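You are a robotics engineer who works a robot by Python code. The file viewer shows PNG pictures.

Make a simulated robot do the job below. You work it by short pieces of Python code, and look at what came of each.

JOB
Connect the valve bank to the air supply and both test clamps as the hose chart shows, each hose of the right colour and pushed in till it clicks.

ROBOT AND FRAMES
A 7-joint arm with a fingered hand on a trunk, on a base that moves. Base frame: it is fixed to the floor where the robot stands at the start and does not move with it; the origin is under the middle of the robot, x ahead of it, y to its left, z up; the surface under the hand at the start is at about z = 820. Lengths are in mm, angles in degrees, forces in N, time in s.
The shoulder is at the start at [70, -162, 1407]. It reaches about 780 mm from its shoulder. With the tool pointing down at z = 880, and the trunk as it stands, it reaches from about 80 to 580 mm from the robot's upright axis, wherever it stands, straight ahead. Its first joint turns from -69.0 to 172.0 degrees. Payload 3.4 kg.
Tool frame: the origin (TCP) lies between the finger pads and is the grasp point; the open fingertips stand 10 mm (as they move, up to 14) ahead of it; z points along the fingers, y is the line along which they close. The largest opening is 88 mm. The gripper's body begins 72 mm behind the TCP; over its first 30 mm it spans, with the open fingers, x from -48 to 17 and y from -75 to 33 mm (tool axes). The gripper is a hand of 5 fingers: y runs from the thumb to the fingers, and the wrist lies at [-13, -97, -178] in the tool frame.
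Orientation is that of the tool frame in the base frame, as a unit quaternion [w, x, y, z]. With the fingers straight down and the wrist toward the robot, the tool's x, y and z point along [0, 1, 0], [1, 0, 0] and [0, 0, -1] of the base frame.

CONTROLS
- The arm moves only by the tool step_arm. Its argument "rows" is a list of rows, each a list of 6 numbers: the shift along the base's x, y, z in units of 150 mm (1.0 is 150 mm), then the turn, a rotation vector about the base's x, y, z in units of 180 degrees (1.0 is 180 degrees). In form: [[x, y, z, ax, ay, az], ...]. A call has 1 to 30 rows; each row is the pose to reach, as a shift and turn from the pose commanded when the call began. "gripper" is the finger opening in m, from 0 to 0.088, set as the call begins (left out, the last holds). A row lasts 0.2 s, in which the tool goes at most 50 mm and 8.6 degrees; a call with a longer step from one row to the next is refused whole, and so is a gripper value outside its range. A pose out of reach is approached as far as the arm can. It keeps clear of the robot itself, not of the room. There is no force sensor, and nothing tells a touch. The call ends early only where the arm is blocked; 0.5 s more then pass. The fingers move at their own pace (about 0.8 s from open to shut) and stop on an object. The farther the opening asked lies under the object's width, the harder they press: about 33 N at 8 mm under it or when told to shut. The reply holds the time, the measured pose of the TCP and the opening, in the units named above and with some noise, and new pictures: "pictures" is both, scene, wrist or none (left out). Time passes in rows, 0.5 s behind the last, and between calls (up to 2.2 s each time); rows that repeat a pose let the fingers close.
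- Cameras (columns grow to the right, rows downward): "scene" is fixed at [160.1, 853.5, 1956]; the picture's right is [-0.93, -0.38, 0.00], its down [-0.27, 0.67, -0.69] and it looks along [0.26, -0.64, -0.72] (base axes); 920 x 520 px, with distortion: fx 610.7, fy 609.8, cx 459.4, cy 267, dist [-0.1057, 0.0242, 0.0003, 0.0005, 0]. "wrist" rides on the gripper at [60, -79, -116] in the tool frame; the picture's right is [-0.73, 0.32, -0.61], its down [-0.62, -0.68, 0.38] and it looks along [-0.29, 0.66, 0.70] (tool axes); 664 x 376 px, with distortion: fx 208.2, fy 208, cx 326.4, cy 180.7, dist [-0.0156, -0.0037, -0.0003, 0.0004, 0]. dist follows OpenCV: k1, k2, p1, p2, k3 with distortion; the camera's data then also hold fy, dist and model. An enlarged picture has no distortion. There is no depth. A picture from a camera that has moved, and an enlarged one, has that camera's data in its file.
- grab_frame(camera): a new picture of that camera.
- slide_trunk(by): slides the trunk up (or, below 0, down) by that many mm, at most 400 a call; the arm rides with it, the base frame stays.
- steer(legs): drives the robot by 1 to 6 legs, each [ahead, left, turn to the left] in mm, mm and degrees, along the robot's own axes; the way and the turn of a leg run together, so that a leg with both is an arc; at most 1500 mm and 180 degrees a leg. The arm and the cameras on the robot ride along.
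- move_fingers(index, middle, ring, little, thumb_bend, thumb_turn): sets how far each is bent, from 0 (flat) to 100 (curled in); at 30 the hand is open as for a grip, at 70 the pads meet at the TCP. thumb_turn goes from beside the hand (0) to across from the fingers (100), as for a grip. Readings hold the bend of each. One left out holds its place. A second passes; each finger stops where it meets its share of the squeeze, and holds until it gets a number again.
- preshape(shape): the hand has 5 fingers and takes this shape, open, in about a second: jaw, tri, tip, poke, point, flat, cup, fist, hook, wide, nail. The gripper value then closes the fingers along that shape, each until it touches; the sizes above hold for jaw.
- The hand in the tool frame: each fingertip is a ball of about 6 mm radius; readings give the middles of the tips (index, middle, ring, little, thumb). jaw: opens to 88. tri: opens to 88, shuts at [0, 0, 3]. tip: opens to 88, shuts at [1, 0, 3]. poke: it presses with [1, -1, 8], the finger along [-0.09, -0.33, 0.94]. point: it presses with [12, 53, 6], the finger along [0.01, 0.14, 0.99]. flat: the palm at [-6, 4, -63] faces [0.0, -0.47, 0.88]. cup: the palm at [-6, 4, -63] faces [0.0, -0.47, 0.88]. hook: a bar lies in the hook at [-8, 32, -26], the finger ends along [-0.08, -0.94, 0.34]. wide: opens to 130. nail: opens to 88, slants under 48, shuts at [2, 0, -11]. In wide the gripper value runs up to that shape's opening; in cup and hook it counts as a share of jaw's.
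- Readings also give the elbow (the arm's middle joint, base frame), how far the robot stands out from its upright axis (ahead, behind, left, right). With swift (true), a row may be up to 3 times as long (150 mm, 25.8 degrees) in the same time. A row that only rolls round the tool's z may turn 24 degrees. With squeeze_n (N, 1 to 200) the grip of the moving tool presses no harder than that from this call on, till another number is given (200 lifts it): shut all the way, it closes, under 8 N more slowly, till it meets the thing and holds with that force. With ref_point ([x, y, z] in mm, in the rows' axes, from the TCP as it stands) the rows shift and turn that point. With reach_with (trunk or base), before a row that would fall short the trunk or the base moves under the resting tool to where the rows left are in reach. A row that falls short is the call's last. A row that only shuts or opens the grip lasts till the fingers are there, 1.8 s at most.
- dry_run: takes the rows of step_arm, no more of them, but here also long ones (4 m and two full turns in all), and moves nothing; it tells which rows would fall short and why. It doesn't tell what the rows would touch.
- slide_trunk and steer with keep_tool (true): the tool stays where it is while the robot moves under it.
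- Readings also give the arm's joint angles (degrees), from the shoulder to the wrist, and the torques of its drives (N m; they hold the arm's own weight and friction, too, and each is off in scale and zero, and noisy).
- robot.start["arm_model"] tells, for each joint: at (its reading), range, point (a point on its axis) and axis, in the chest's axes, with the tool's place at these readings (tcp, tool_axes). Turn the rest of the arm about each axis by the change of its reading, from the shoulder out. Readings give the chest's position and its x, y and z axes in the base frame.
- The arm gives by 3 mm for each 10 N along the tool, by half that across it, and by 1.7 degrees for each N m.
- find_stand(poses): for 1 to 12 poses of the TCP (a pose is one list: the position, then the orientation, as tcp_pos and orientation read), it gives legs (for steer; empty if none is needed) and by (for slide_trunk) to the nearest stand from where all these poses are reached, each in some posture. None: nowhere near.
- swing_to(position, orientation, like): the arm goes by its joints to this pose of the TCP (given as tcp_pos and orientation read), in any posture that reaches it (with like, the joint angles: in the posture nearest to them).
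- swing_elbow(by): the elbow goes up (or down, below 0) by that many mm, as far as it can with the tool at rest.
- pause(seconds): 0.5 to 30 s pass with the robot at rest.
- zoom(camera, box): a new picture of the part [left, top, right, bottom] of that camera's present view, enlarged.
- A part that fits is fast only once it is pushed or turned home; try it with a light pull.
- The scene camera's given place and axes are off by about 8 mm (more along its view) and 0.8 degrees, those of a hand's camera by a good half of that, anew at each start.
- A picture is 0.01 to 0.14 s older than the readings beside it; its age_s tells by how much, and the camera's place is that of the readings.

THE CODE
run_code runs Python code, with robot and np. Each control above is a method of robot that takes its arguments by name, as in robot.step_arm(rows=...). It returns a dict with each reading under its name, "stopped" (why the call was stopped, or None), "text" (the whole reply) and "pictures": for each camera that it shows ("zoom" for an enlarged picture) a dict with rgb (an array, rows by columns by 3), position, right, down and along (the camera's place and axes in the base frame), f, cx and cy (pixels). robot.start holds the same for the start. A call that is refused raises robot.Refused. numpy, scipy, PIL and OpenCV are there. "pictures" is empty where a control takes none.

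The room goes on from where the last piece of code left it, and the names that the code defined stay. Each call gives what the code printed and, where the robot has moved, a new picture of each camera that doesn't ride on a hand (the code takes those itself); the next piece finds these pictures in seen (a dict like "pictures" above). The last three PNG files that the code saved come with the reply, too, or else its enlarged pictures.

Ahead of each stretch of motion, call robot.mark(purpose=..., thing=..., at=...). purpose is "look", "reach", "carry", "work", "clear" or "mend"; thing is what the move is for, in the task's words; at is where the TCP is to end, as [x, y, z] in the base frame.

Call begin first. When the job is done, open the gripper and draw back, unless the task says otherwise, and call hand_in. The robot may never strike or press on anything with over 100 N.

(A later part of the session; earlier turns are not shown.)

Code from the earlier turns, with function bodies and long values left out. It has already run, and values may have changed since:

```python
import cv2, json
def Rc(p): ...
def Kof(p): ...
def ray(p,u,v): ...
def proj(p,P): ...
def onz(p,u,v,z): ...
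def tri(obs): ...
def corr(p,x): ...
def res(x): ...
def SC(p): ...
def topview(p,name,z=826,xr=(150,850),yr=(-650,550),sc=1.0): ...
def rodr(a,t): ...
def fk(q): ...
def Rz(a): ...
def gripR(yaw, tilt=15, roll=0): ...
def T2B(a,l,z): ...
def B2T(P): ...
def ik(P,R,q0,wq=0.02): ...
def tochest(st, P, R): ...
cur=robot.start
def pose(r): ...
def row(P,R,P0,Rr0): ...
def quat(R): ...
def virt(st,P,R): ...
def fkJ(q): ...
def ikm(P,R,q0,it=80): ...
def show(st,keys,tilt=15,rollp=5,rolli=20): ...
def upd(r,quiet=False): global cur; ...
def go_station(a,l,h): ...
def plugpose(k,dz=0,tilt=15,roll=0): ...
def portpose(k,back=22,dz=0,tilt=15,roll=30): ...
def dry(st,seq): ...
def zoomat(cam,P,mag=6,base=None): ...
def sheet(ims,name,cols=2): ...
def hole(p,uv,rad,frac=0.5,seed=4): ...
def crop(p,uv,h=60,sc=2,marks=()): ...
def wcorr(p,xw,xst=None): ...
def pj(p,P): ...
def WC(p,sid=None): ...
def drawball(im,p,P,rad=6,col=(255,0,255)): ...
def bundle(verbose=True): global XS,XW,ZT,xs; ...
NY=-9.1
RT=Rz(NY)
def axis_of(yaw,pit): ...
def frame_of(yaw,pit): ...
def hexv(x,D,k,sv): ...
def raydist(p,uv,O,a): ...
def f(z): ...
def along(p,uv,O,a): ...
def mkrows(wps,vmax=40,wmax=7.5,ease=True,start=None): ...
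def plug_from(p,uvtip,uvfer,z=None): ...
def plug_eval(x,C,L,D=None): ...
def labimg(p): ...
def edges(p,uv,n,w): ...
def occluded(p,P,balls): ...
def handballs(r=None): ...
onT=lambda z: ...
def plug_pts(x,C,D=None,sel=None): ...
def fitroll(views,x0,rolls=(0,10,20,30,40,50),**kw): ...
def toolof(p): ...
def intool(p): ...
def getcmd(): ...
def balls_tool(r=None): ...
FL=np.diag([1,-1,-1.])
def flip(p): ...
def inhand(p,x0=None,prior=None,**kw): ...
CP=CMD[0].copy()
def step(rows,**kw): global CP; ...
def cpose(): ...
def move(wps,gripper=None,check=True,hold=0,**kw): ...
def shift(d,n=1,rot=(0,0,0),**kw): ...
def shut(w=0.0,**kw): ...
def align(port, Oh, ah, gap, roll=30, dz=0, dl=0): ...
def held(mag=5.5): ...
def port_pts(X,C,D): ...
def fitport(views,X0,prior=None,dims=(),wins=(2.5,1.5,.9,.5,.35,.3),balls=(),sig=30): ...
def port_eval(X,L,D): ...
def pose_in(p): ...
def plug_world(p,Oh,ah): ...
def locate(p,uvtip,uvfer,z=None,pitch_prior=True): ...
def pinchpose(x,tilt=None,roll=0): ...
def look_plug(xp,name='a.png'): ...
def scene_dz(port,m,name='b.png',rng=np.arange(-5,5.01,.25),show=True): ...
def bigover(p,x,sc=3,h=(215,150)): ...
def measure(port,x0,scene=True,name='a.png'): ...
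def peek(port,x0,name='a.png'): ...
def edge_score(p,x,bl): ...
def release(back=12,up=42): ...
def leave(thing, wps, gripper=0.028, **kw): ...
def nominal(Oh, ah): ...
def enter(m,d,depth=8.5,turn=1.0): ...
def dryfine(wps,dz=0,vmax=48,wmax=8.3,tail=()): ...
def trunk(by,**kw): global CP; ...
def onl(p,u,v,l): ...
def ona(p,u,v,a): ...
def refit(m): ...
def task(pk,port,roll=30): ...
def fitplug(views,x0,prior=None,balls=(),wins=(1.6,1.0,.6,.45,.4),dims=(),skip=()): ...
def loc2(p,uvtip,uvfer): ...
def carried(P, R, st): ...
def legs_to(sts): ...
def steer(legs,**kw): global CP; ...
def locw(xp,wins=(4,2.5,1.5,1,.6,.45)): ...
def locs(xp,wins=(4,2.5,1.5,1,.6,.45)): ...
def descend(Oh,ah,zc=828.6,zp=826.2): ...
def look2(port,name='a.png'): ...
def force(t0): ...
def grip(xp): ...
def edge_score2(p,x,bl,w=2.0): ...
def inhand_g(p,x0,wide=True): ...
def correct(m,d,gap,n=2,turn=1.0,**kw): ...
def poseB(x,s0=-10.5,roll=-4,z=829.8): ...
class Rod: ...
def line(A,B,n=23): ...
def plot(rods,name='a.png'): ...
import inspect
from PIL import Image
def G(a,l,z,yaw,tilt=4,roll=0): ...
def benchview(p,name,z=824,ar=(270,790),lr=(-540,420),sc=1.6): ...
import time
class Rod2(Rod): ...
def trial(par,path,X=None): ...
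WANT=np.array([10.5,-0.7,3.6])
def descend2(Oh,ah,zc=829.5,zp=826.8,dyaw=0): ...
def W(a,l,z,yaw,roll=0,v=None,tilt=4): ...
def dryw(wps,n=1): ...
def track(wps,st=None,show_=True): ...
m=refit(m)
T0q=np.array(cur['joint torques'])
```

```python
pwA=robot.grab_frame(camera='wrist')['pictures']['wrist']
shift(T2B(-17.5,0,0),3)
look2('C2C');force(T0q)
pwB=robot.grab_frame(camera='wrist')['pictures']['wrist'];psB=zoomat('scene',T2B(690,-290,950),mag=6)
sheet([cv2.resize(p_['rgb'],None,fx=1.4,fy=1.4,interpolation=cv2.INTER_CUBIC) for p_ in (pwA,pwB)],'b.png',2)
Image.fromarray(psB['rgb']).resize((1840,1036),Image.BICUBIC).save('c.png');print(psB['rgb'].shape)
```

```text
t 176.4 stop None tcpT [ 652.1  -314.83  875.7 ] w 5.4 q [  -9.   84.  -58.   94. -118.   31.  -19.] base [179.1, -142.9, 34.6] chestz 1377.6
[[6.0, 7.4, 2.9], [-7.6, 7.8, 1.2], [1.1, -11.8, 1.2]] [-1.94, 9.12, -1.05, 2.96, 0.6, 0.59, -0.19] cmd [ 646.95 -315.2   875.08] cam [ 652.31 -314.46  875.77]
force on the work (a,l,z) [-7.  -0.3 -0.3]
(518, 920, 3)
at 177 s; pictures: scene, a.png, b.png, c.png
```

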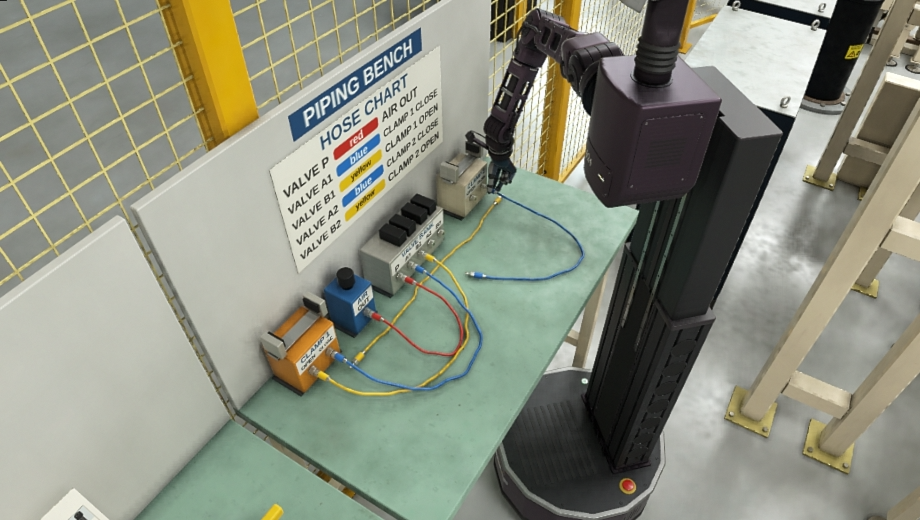

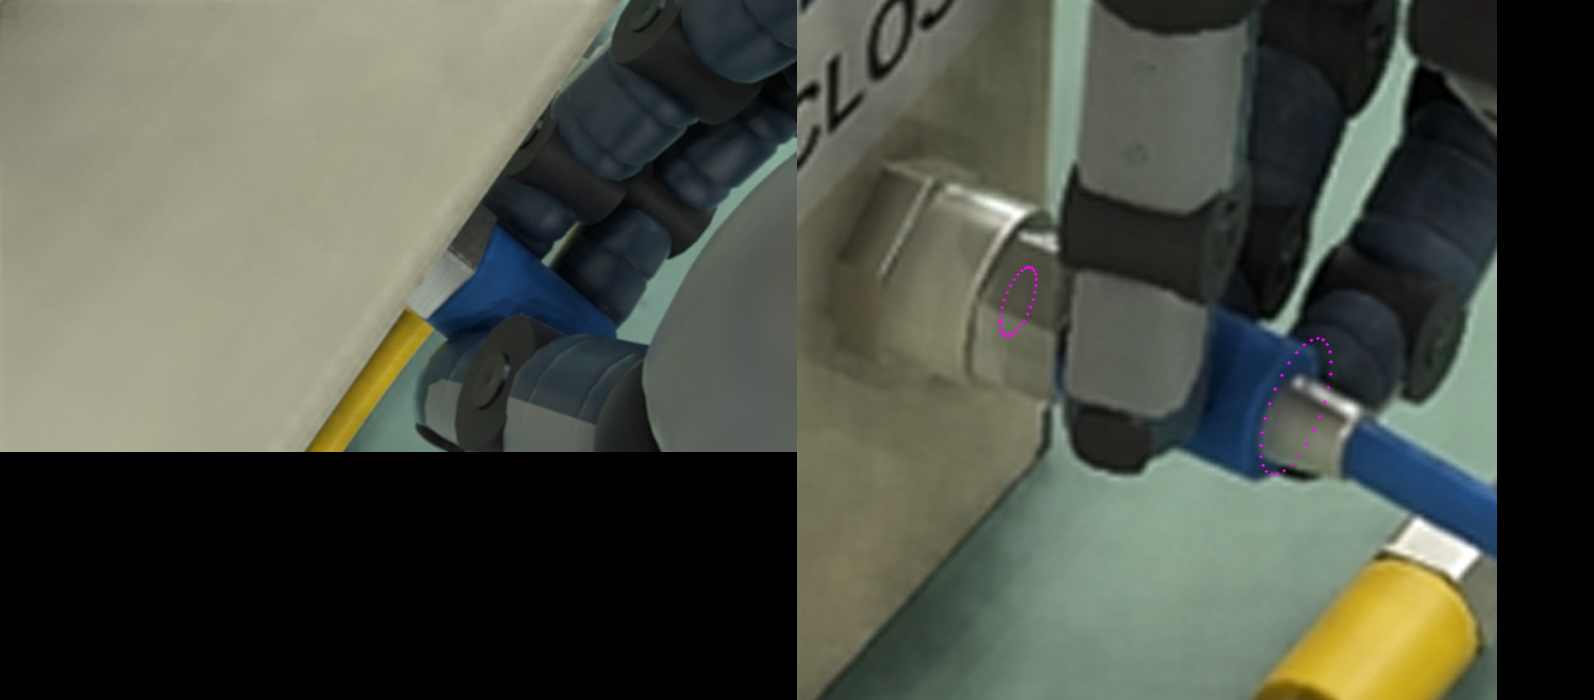

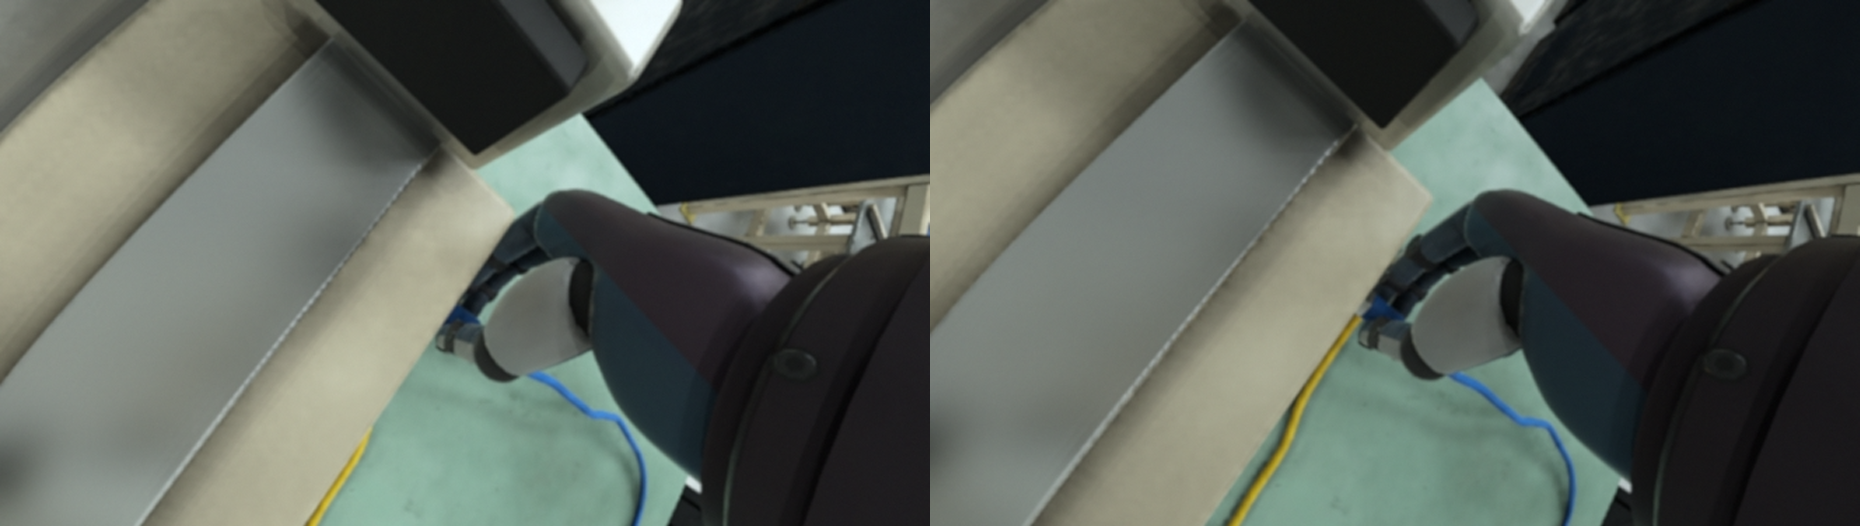

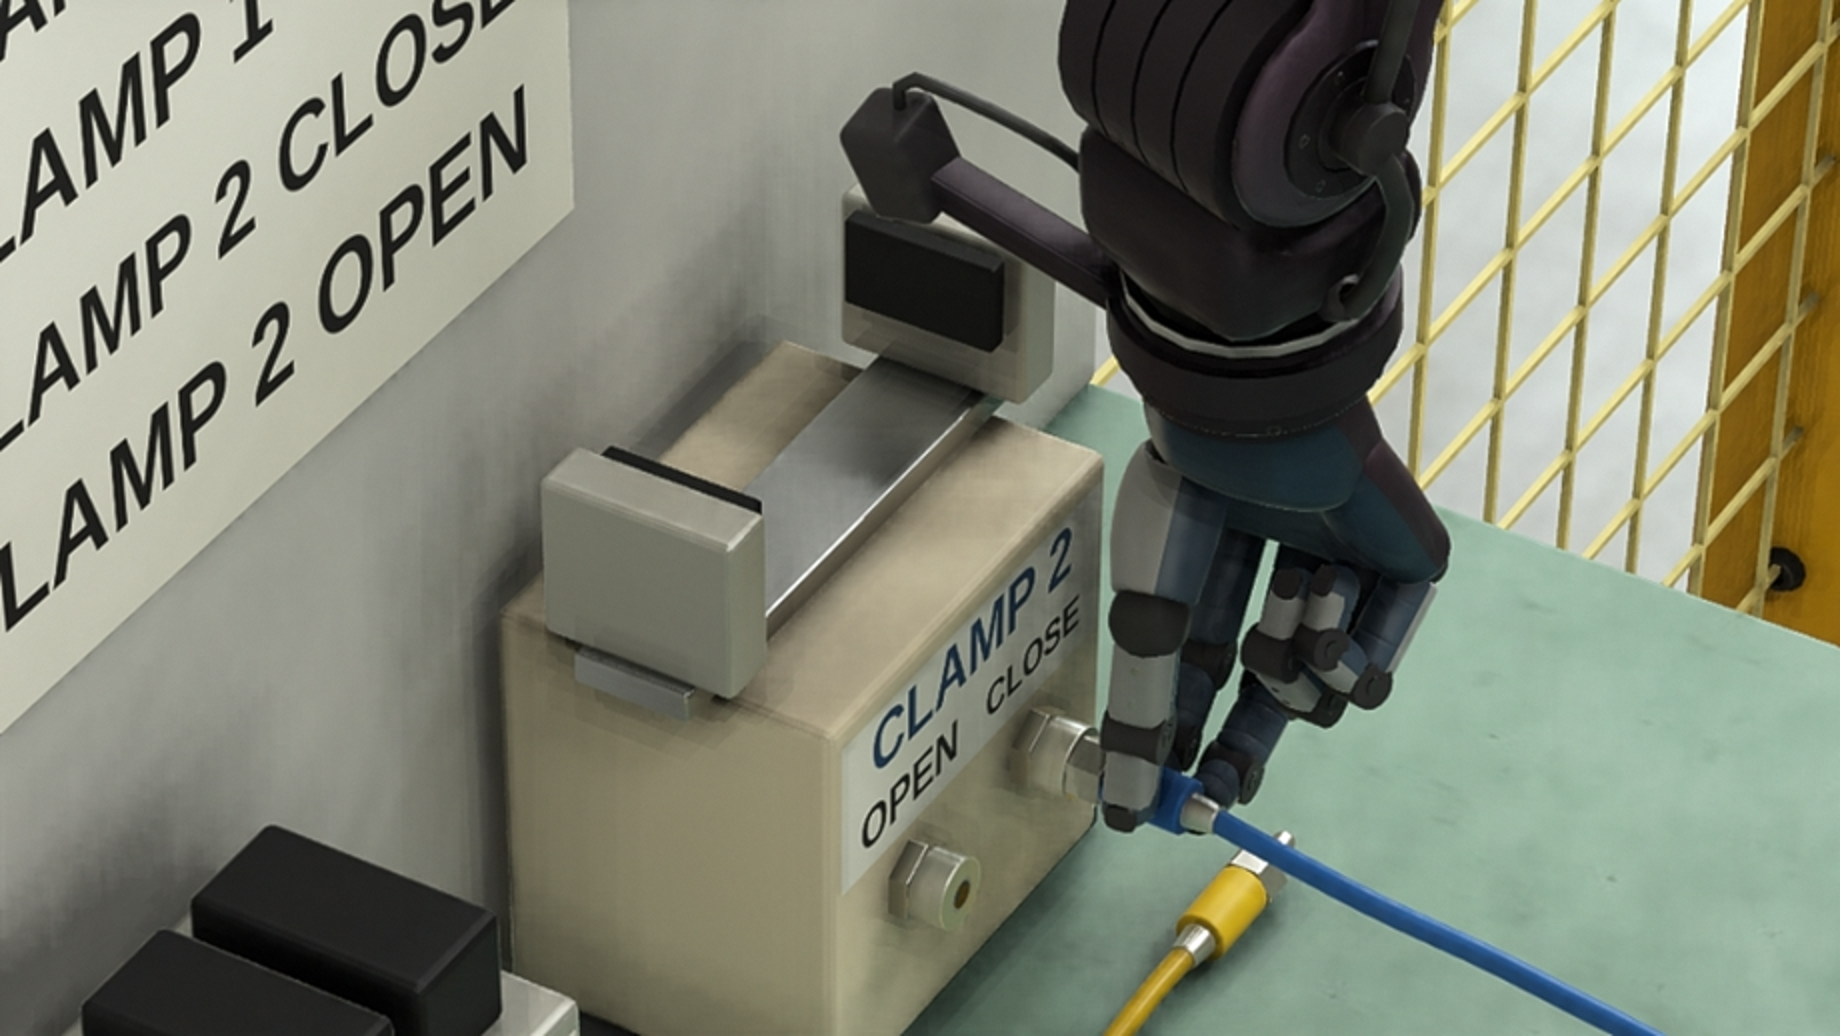

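```python
def findsleeve(p,col,ar,lr,yaw0,cam=None):
    sc=2;A,L=np.meshgrid(np.arange(ar[0],ar[1],1/sc),np.arange(lr[0],lr[1],1/sc),indexing='ij')
    uv=proj((cam or SC)(p),np.c_[A.ravel(),L.ravel(),np.full(A.size,827.)]@RT.T).reshape(A.shape+(2,)).astype(np.float32)
    im=cv2.remap(p['rgb'],uv[...,0],uv[...,1],cv2.INTER_LINEAR).astype(int);R_,G_,B_=im[...,0],im[...,1],im[...,2]
    mk=((B_-G_>14)&(B_-R_>45)) if col=='b' else((R_-B_>55)&(R_>G_-4))
    D=cv2.GaussianBlur(mk.astype(np.float32),(0,0),5*sc);i=np.unravel_index(D.argmax(),D.shape);c=np.array([A[i],L[i]])
    for k in range(3):
        s=mk&(np.hypot(A-c[0],L-c[1])<15);c=np.array([A[s].mean(),L[s].mean()])
    d=np.hypot(A-c[0],L-c[1]);u=np.array([np.cos(np.radians(yaw0)),np.sin(np.radians(yaw0))])
    s=mk&(d>20)&(d<42)&(((A-c[0])*u[0]+(L-c[1])*u[1])<-.6*d);v=c-[A[s].mean(),L[s].mean()];v/=np.linalg.norm(v)
    return np.r_[c+v*10,np.degrees(np.arctan2(v[1],v[0]))],float(D.max())
s0,q0=findsleeve(seen['scene'],'b',(420,590),(-150,45),30);t0=176.4
rows=release();robot.mark(purpose='clear',thing='blue hose in CLAMP 2 CLOSE',at=[float(c) for c in CP+np.array(rows[-1][:3])*150]);step(rows,gripper=0.028)
p1=zoomat('scene',T2B(510,-40,827),mag=4);s1,q1=findsleeve(p1,'b',(420,590),(-150,45),35);t1=cur['time_s']
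v=(s1-s0)/(t1-t0);print(s0,q0,s1,q1,t1,'v',v)
sp=s1+v*3.2
if 440<sp[0]<570 and -110<sp[1]<25 and 5<sp[2]<70:
    xp=np.r_[T2B(sp[0],sp[1],826.8),sp[2]+NY,0,0];Pg,Rg=pinchpose(xp)
    wps=[(T2B(590,-230,925),gripR(NY+sp[2]*.25,4,20)),(Pg+T2B(10,-35,55),gripR(NY+sp[2]*.85,4,3)),(Pg+[0,0,24],Rg,28)]
    robot.mark(purpose='reach',thing='left plug of the blue hose',at=[float(c) for c in Pg])
    r=move(wps,vmax=47,wmax=8)
pw=zoomat('wrist',T2B(sp[0],sp[1],827),mag=3);p2=zoomat('scene',T2B(510,-20,827),mag=5)
sheet([cv2.resize(pw['rgb'],None,fx=1.4,fy=1.4,interpolation=cv2.INTER_CUBIC),p2,p1],'a.png',2);print(sp)
```

```text
t 178.2 stop None tcpT [ 634.15 -334.92  911.2 ] w 27.9 q [ -13.   93.  -61.  102. -121.   25.  -12.] base [178.7, -142.9, 34.5] chestz 1377.7
[556.19 -54.26  16.56] 0.9281363487243652 [560.33 -45.83  16.97] 0.9029061198234558 178.2 v [2.3  4.68 0.23]
t 181.4 stop None tcpT [557.76 -35.03 852.7 ] w 27.6 q [  65.   22. -135.   91. -111.   76.   25.] base [178.8, -142.9, 34.5] chestz 1377.2
  rows 9 err [ 0.07 -0.24 -0.96] [0.11 0.56 0.13]
[567.69 -30.86  17.69]
at 181 s; pictures: scene, a.png
```

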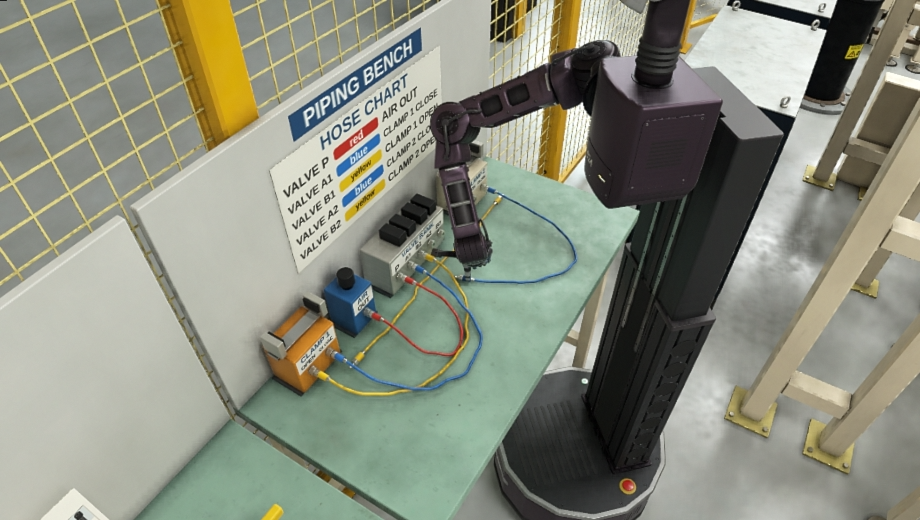

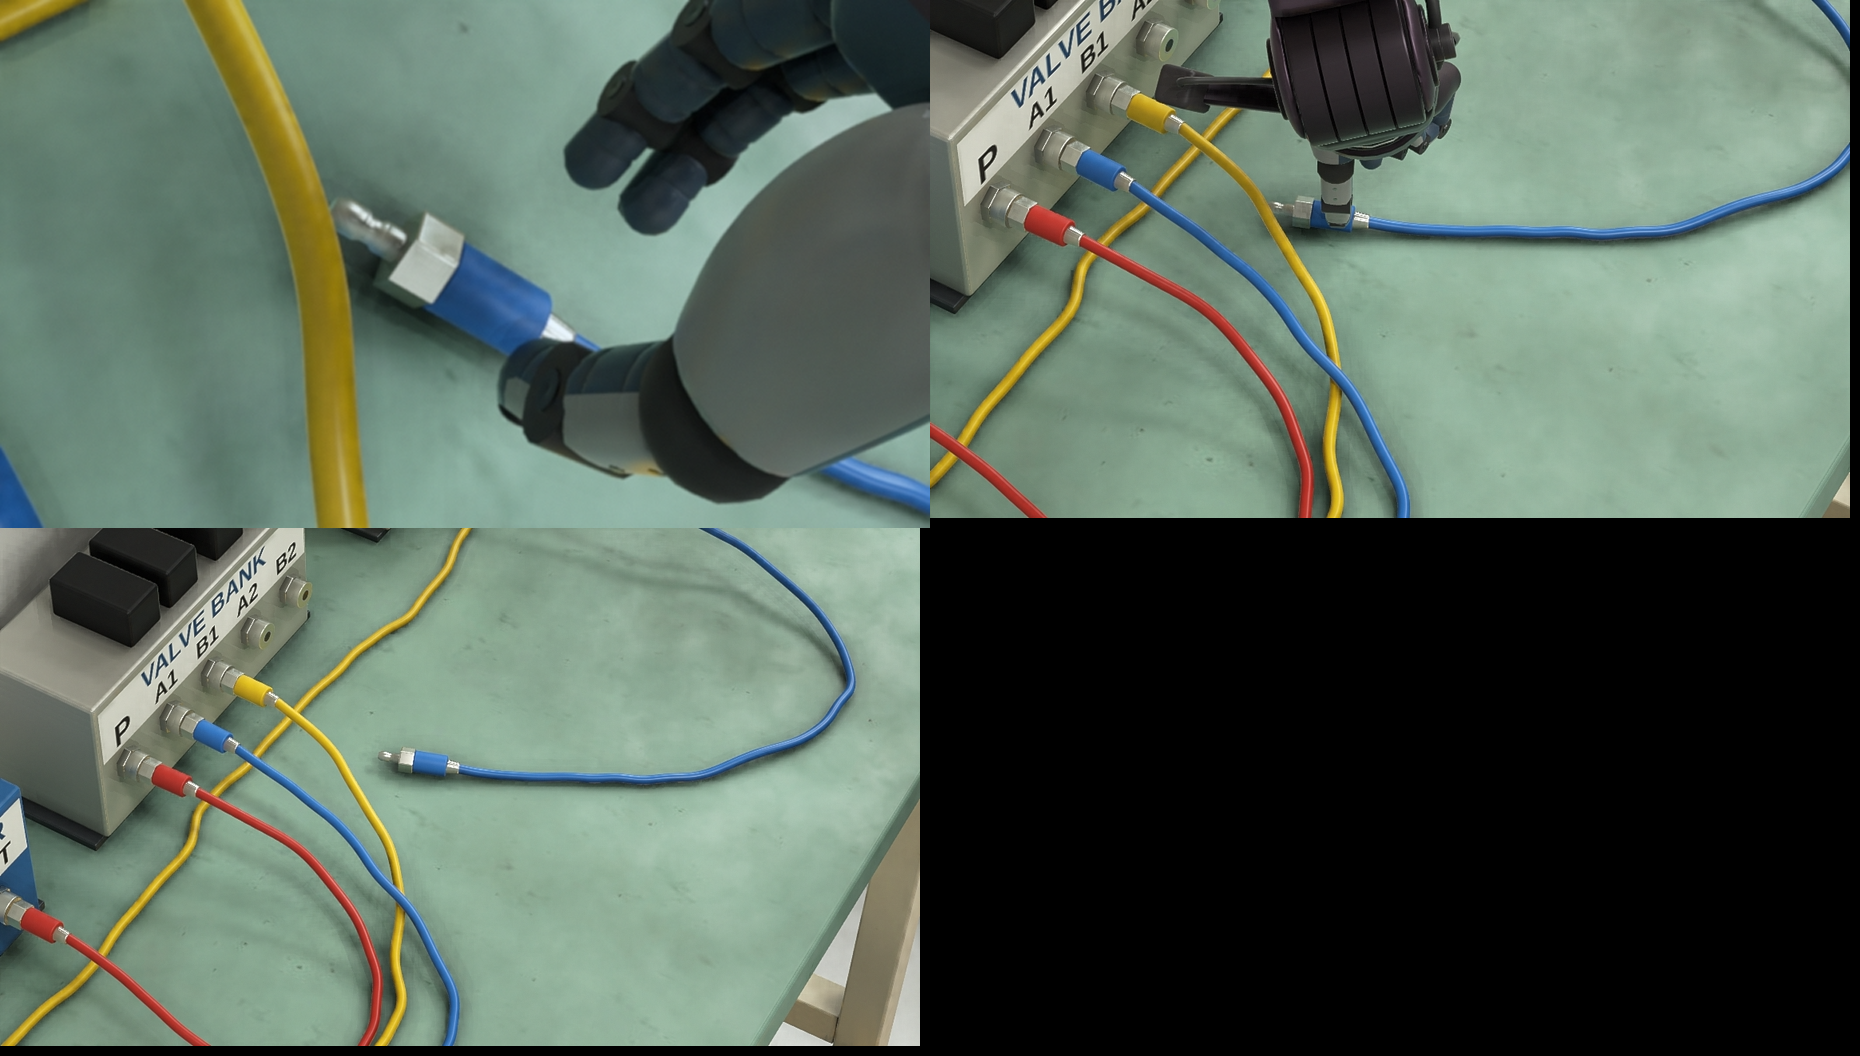

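```python
w_=WC(pw);O_,yaw_,L_=plug_from(w_,(338/1.4,210/1.4),(572/1.4,340/1.4))
x0=np.r_[onz(w_,(446/1.4,275/1.4),827.5) if False else O_,yaw_,0,0]
of=fitroll([w_],x0,prior=onT,balls=handballs(),wins=(3,2,1.2,.7,.5),rolls=(0,20,40));xq=of[0]
s2=np.r_[B2T(xq[:3])[:2],xq[3]-NY];print('guess',B2T(O_),yaw_-NY,L_,'fit',s2,of[2])
if of[2]>60 or np.linalg.norm(xq[:2]-O_[:2])>5: s2=np.r_[B2T(O_)[:2],yaw_-NY]
v=(s2-s1)/3.2;v[2]=np.clip(v[2],0,1.2);print('v',v);v[:2]=.5*v[:2]+.5*np.array([1.5,5.])
sp=s2+v*2.9;print('aim',sp)
Rg=gripR(sp[2]+NY,4,0);Pg=T2B(sp[0],sp[1],826.8)-Rg@np.array([9.5,-2.5,3.6]);Pg[2]=829.5
P0,Rn=cpose();d=Pg-P0;dy=(np.degrees(np.arctan2(Rg[1,0],Rg[0,0])-np.arctan2(Rn[1,0],Rn[0,0]))+180)%360-180;print(B2T(d),dy)
assert np.linalg.norm(d[:2])<32 and abs(dy)<14
step([list(np.r_[d[:2]*f_,d[2]*g_]/150)+[0,0,dy*f_/180] for f_,g_ in((.8,.35),(1,.8),(1,1))])
pw3=held(mag=4);p3=zoomat('scene',T2B(560,-10,835),mag=6)
sheet([cv2.resize(pw3['rgb'],None,fx=1.4,fy=1.4,interpolation=cv2.INTER_CUBIC),p3],'a.png',2);print(cur['fingertips'],cur['joint torques'])
```

```text
guess [572.08 -26.36 827.2 ] 22.59246637390104 51.10257480504034 fit [572.1  -25.3   21.49] 23.4269230463011
v [3.68 6.42 1.2 ]
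aim [579.6   -8.75  24.97]
[ 14.16  19.66 -24.16] 7.157143532917189
t 184.6 stop None tcpT [573.05 -16.07 830.3 ] w 27.8 q [  63.   18. -136.   82. -113.   74.   17.] base [178.8, -142.9, 34.5] chestz 1377.3
[[7.7, 20.6, 2.9], [-6.6, 20.0, 3.3], [-21.0, -5.7, -45.8], [-31.1, -7.3, -52.5], [0.3, -20.4, 2.7]] [9.63, 0.25, 2.13, 1.69, 0.11, 0.25, -0.11]
at 185 s; pictures: scene, a.png
```

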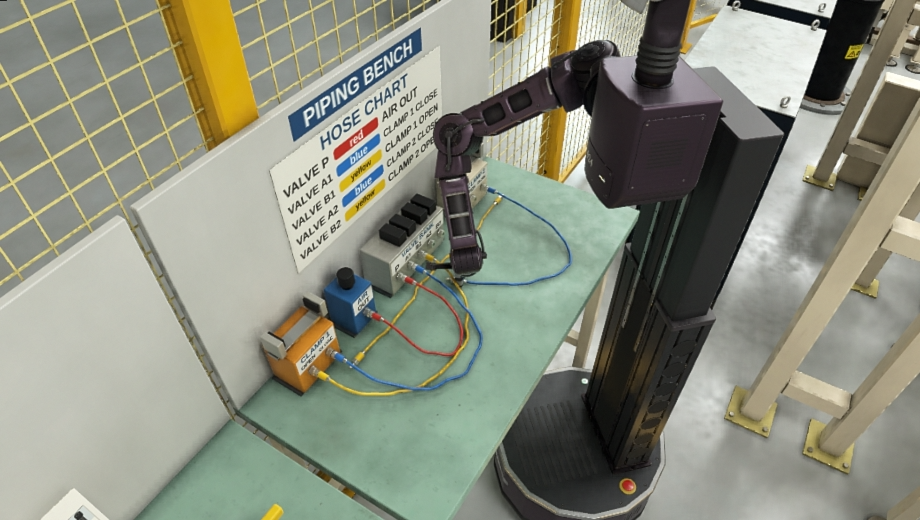

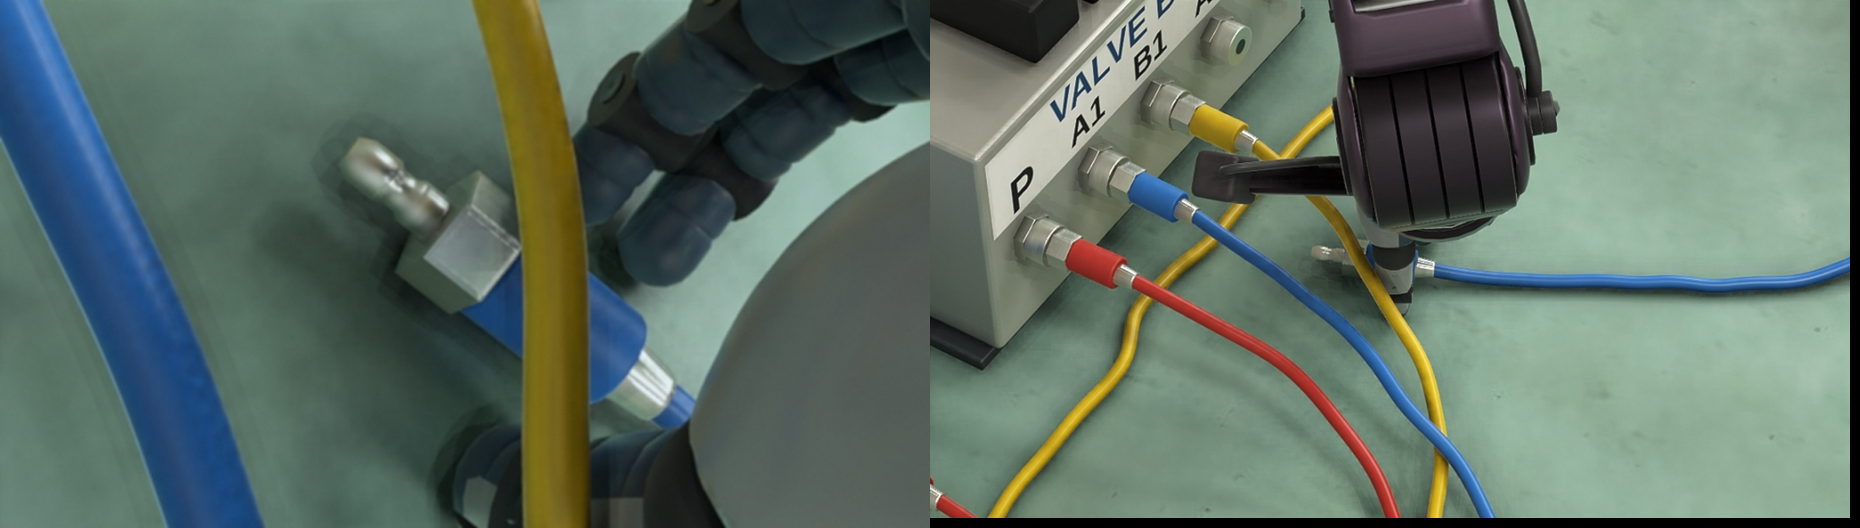

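```python
pa=held(mag=4)
P,R=pose(cur);oa,Oh,ah=inhand(pw3,np.r_[FL@np.array([14.5,1,3.6]),0,-4,0])
pb=held(mag=4)
sheet([cv2.resize(p_['rgb'],None,fx=1.4,fy=1.4,interpolation=cv2.INTER_CUBIC) for p_ in(pa,pb)]+oa[4],'a.png',2)
print(np.abs(pa['rgb'].astype(int)-pb['rgb']).mean())
```

```text
in tool: origin [13.68  1.75  5.02] tip [36.64  2.77  6.  ] yaw/pitch/roll [ -2.56  -2.46 -40.94] cost 19.0 sd [0.12 0.17 0.26 0.25 0.34 1.95]
16.01375395481129
at 189 s; pictures: a.png
```

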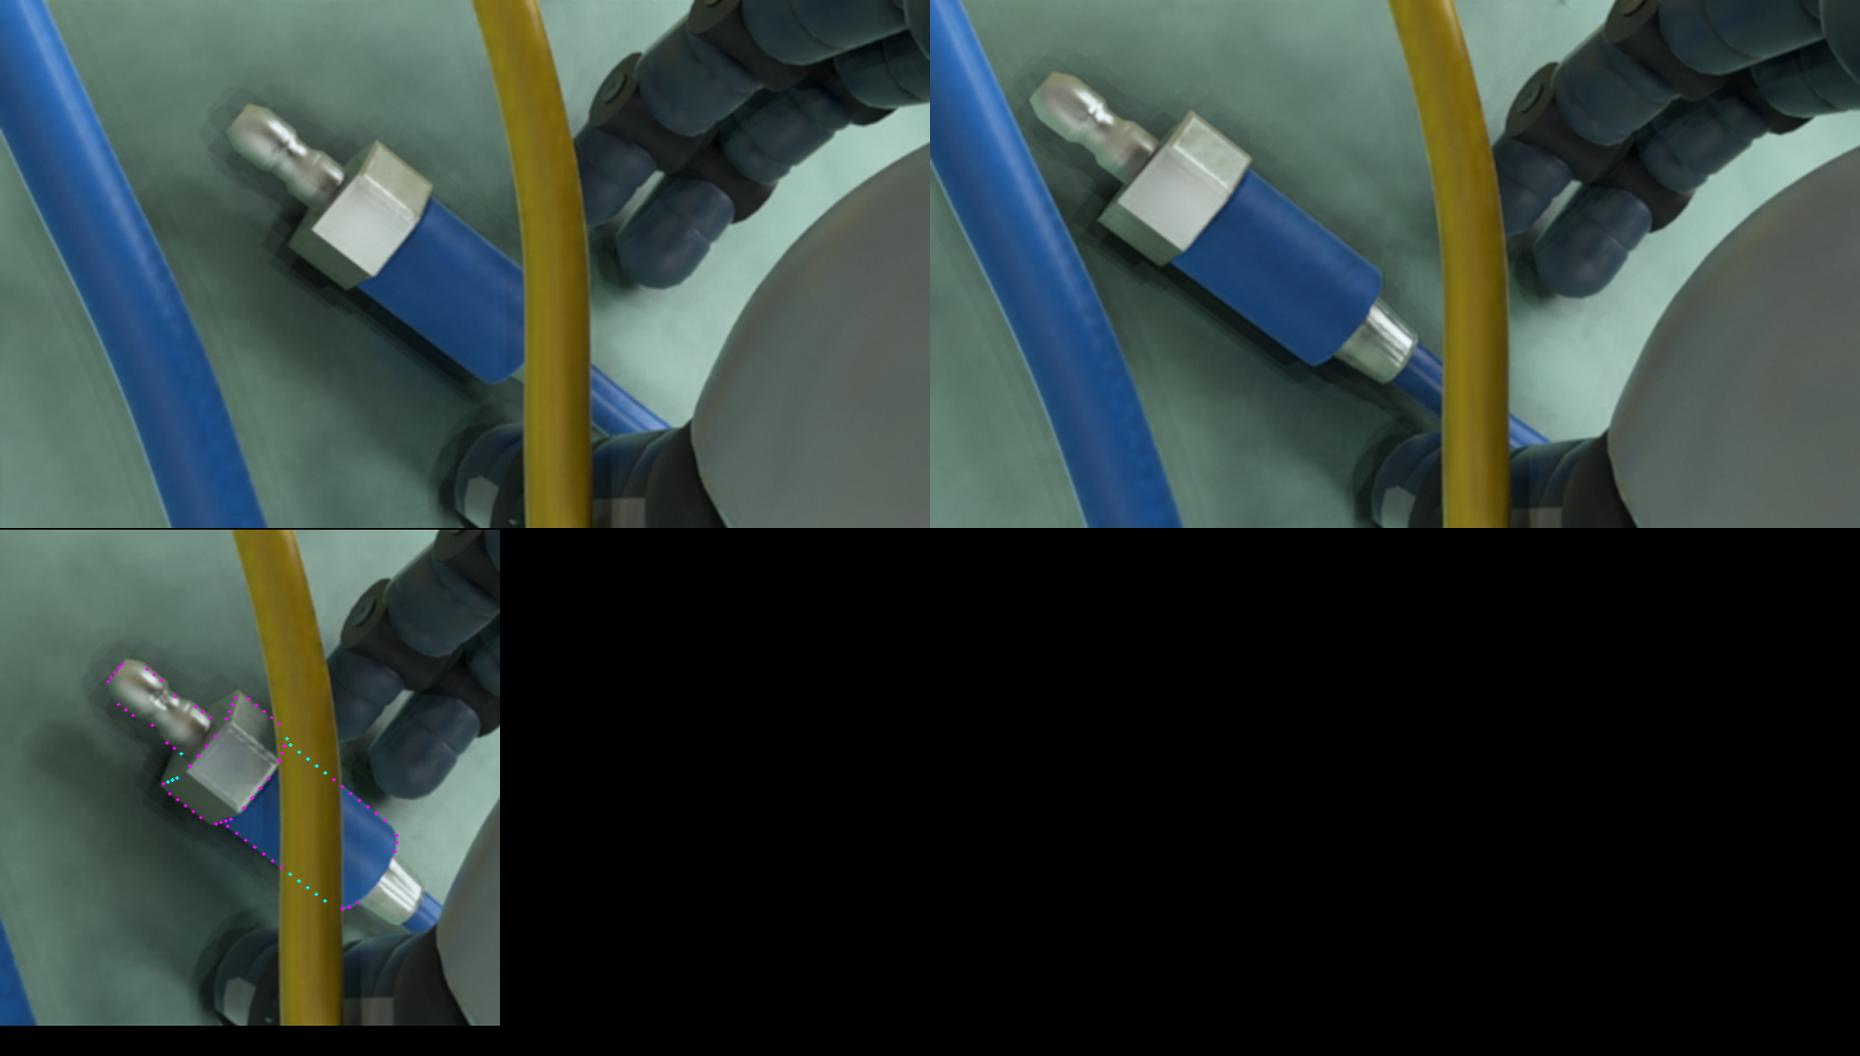

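```python
P0,Rn=cpose();Pe=T2B(520,-90,831.5)
robot.mark(purpose='mend',thing='left plug of the blue hose: draw it back from under the yellow hose',at=[float(c) for c in Pe])
shut(squeeze_n=8);print(cur['fingertips'])
pa=held(mag=3)
r=move([(P0+T2B(-22,-16,2),Rn,16),(Pe,gripR(NY+18,4,0),24)])
P,R=pose(cur);pb=zoomat('wrist',P+R@np.array([35,0,5.]),mag=3);p3=zoomat('scene',T2B(560,-60,835),mag=6)
sheet([cv2.resize(p_['rgb'],None,fx=1.4,fy=1.4,interpolation=cv2.INTER_CUBIC) for p_ in(pa,pb)]+[p3],'a.png',2);print(cur['fingertips'])
```

```text
t 190.2 stop None tcpT [571.64 -15.48 831.3 ] w 0.0 q [  63.   18. -136.   83. -113.   74.   17.] base [178.8, -142.9, 34.5] chestz 1377.2
[68.0, 69.0, 95.0, 96.0, 69.0, 100.0] [[7.0, 6.0, 4.1], [-6.8, 7.2, 3.1], [-21.0, -5.7, -45.8], [-31.1, -7.3, -52.5], [-0.2, -9.7, 2.3]]
[[7.0, 6.0, 4.1], [-6.8, 7.2, 3.1], [-21.0, -5.7, -45.8], [-31.1, -7.3, -52.5], [-0.2, -9.7, 2.3]]
t 191.8 stop None tcpT [520.11 -90.18 832.5 ] w 0.0 q [  59.   24. -138.   97. -120.   76.   35.] base [178.8, -142.9, 34.5] chestz 1377.2
  rows 5 err [ 0.11 -0.18  1.  ] [ 0.26 -0.    0.06]
[[8.3, -0.3, 2.6], [-6.3, 2.8, 3.7], [-21.3, -5.9, -53.3], [-30.2, -6.8, -58.3], [-0.2, -10.8, 4.0]]
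at 192 s; pictures: scene, a.png
```

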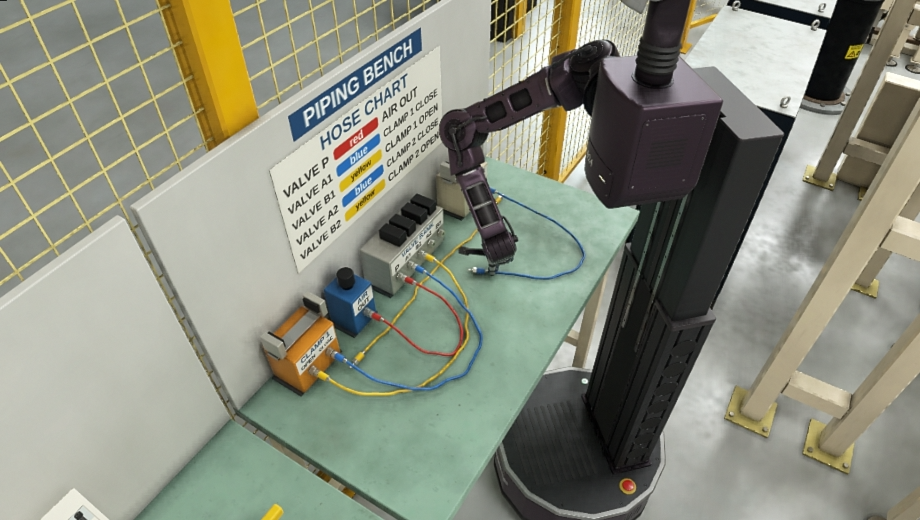

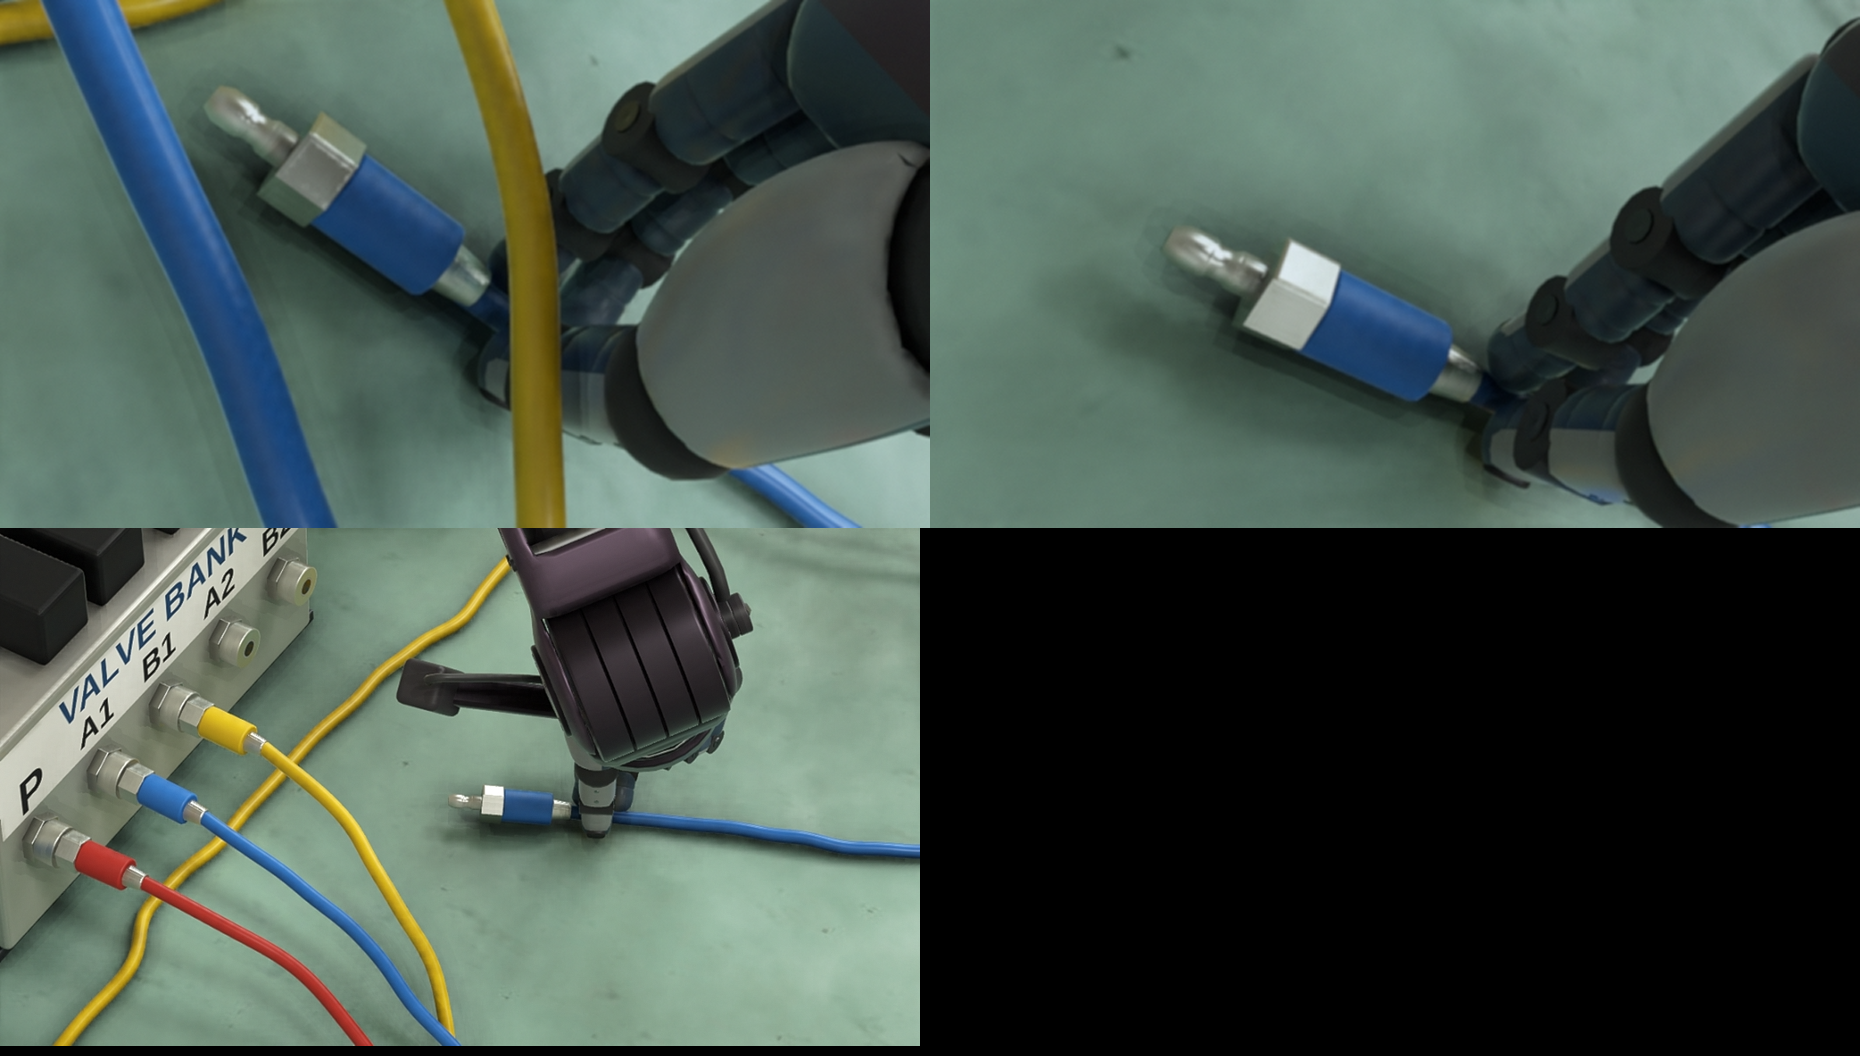

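```python
def quick(pw,col='b',zt=3.6):
    q=intool(pw);sc=4;X,Y=np.meshgrid(np.arange(-15,60,1/sc),np.arange(-28,28,1/sc),indexing='ij')
    uv=proj(q,np.c_[X.ravel(),Y.ravel(),np.full(X.size,zt)]).reshape(X.shape+(2,)).astype(np.float32)
    im=cv2.remap(pw['rgb'],uv[...,0],uv[...,1],cv2.INTER_LINEAR).astype(int);R_,G_,B_=im[...,0],im[...,1],im[...,2]
    mk=((B_>1.36*G_)&(B_>1.9*R_)&(B_>55)) if col=='b' else((R_>1.8*B_)&(R_>G_)&(R_>70))
    mk=cv2.morphologyEx(mk.astype(np.uint8),cv2.MORPH_CLOSE,np.ones((5,5),np.uint8))
    mk=cv2.morphologyEx(mk,cv2.MORPH_OPEN,cv2.getStructuringElement(cv2.MORPH_ELLIPSE,(9*sc+1,9*sc+1)))
    n,lab,st,cen=cv2.connectedComponentsWithStats(mk);k=1+st[1:,4].argmax();s=lab==k
    pts=np.c_[X[s],Y[s]];c=pts.mean(0);u=np.linalg.svd(pts-c,full_matrices=False)[2][0];u*=np.sign(u[0])
    im[s]=im[s]*.6+np.array([100,0,0]);return c,float(np.degrees(np.arctan2(u[1],u[0]))),s.sum()/sc**2,im.astype(np.uint8)
P,R=pose(cur);pc=zoomat('wrist',P+R@np.array([30,0,5.]),mag=4);t_=time.time();c,yw,ar,im=quick(pc);print('now',c,yw,ar,time.time()-t_)
oc,Oh,ah=inhand(pc,np.r_[FL@np.array([c[0]+9,c[1]-2,3]),12,-4,0],);print(B2T(P+R@Oh),R@ah)
c1,yw1,ar1,im1=quick(pa);print('before',c1,yw1,ar1);o1,_,_=inhand(pa,np.r_[FL@np.array([c1[0]+9,c1[1],4]),0,-4,0])
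sheet(oc[4]+o1[4]+[cv2.resize(im,None,fx=1.6,fy=1.6),cv2.resize(im1,None,fx=1.6,fy=1.6)],'a.png',4)
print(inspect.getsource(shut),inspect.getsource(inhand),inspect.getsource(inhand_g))
```

```text
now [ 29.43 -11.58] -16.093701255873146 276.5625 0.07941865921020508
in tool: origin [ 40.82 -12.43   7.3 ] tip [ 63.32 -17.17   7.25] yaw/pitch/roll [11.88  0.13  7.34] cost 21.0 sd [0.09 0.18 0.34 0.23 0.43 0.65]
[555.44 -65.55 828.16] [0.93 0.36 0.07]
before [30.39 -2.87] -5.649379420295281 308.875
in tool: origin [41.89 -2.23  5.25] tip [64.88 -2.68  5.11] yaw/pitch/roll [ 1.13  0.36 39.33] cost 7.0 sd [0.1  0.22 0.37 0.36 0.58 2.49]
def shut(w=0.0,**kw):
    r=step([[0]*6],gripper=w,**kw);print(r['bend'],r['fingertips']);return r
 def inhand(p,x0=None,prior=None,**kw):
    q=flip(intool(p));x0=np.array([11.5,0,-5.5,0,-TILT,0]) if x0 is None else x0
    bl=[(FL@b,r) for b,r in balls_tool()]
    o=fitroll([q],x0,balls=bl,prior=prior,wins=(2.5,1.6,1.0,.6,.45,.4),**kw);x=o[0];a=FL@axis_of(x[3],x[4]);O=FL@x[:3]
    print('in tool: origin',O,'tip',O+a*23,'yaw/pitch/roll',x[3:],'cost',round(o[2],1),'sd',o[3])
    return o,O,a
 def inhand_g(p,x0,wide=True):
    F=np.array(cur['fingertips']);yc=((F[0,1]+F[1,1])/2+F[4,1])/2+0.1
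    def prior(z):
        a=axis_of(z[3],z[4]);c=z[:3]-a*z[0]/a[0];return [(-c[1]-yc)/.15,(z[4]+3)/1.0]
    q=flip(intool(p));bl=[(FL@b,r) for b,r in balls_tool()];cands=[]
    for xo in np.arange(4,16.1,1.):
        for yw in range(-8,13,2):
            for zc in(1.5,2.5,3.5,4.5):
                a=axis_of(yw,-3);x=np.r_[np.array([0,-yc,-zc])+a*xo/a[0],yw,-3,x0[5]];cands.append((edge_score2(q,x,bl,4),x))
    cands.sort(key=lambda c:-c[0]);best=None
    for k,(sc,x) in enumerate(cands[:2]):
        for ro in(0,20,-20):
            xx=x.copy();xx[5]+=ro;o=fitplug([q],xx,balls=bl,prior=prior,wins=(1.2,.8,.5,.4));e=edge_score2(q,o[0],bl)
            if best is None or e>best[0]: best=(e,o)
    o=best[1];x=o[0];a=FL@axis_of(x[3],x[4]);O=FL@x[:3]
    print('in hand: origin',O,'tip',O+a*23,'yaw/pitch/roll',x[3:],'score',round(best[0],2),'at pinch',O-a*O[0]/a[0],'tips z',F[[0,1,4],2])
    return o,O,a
at 192 s; pictures: a.png
```

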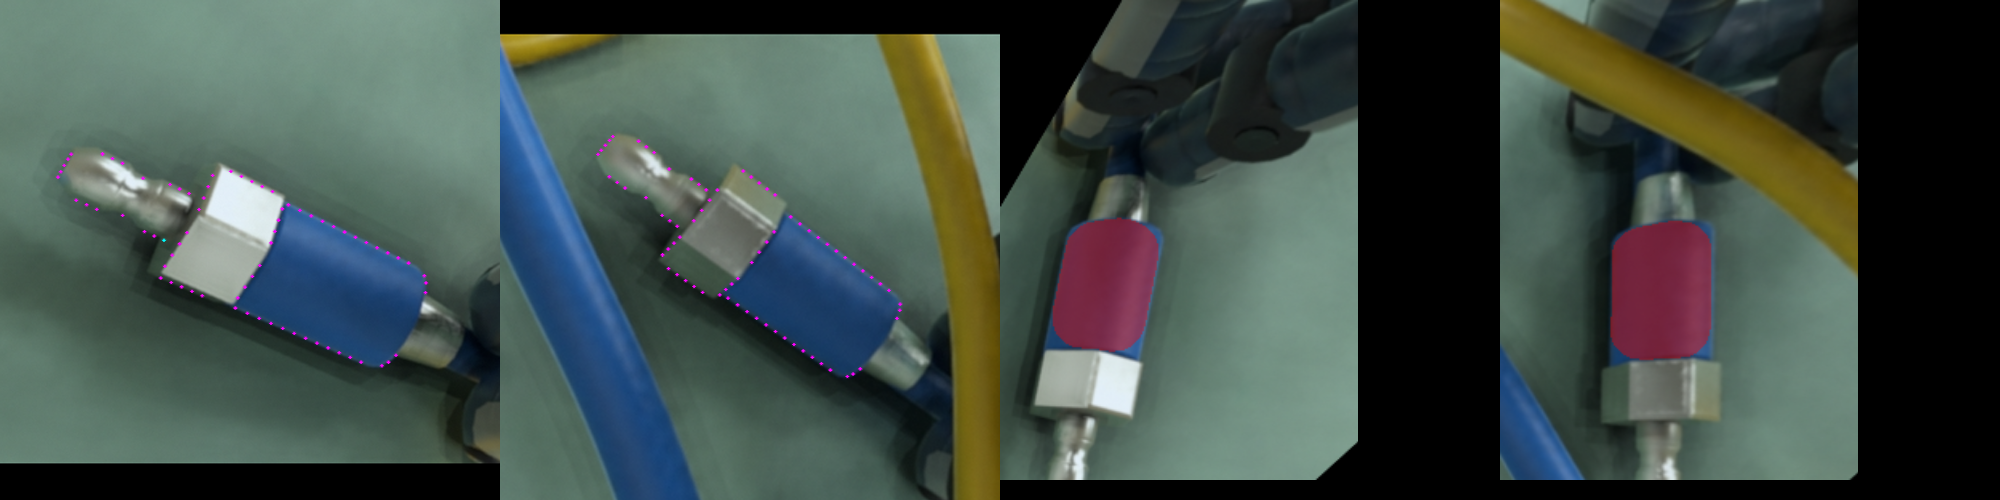

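```python
def snap(col='b'):
    P,R=pose(cur);b=robot.grab_frame(camera='wrist');p=zoomat('wrist',P+R@np.array([10,0,5.]),mag=4,base=b['pictures']['wrist'])
    c,yw,ar,im=quick(p,col);return c,ar,p,b.get('time_s'),time.time()
CW=np.array([-1.6,-1.2])
def catch(col='b',exp=None,dt0=1.2):
    log=[];c,ar,p,ts,tw=snap(col);v=np.zeros(2) if exp is None else (c-exp)/dt0
    time.sleep(.25);c2,ar,p,ts2,tw2=snap(col);log.append(p)
    dt=(ts2-ts) if(ts is not None and ts2>ts) else 0
    v=(c2-c)/dt if dt>0.15 else np.zeros(2)
    if np.linalg.norm(c2-c)<.5: v*=0
    v=np.clip(v,-8,8);print('sleeve',c,c2,'dt',dt,'v',v,'area',ar);c=c2
    for k in range(2):
        e=c+v*.3-CW
        if ar<200: return False,log
        if abs(e[0])<1.5 and abs(e[1])<3.5: break
        e=e+v*.85;R=pose(cur)[1];d=R@np.r_[e,0];d[2]=0;shift(d)
        c,ar,p,ts,tw=snap(col);log.append(p);print('sleeve',c,'area',ar)
    if abs(c[0]+v[0]*.3-CW[0])>2.5: return False,log
    shut(squeeze_n=12);return True,log
P0,Rn=cpose();P,R=pose(cur);Ow=P0+R@Oh;Ow[2]=826.8
Rg=gripR(NY+28,4,0);Pg=Ow-Rg@np.array([10.3,-0.7,3.6]);Pg[2]=829.5;d=Pg-P0;print(B2T(d))
robot.mark(purpose='reach',thing='left plug of the blue hose',at=[float(c) for c in Pg])
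step([list(d*f_/150)+[0,0,10*f_/180] for f_ in(.1,.6,1)],gripper=0.028)
okg,log=catch('b')
ims=[cv2.resize(p_['rgb'],None,fx=1,fy=1) for p_ in log]
if okg:
    pw=held();o,Oh,ah=inhand_g(pw,np.r_[FL@WANT,0,-4,0]);ims+=o[4]+[pw]
sheet(ims,'a.png',2)
```

```text
[26.37 19.06 -2.  ]
t 193.1 stop None tcpT [546.33 -69.87 830.7 ] w 28.5 q [  62.   21. -142.   94. -121.   74.   27.] base [178.8, -142.9, 34.5] chestz 1376.8
sleeve [5.33 2.86] [5.38 2.19] dt 0 v [0. 0.] area 344.8125
t 194.1 stop None tcpT [552.23 -71.97 829.5 ] w 28.0 q [  62.   22. -142.   94. -121.   74.   26.] base [178.8, -142.9, 34.5] chestz 1377.1
sleeve [-0.36 -1.52] area 338.25
t 194.9 stop None tcpT [551.94 -70.8  831.3 ] w 12.4 q [  62.   22. -142.   94. -121.   74.   26.] base [178.8, -142.9, 34.5] chestz 1377.1
[63.0, 65.0, 95.0, 96.0, 65.0, 100.0] [[7.5, 12.8, 3.7], [-7.2, 11.9, 2.9], [-21.5, -5.6, -45.8], [-31.2, -6.9, -52.0], [0.2, -12.8, 2.9]]
in hand: origin [13.09  2.35  4.09] tip [35.69  6.47  5.26] yaw/pitch/roll [-10.32  -2.9   13.05] score 3.61 at pinch [ 0.   -0.03  3.42] tips z [3.7 2.9 2.9]
at 195 s; pictures: scene, a.png
```

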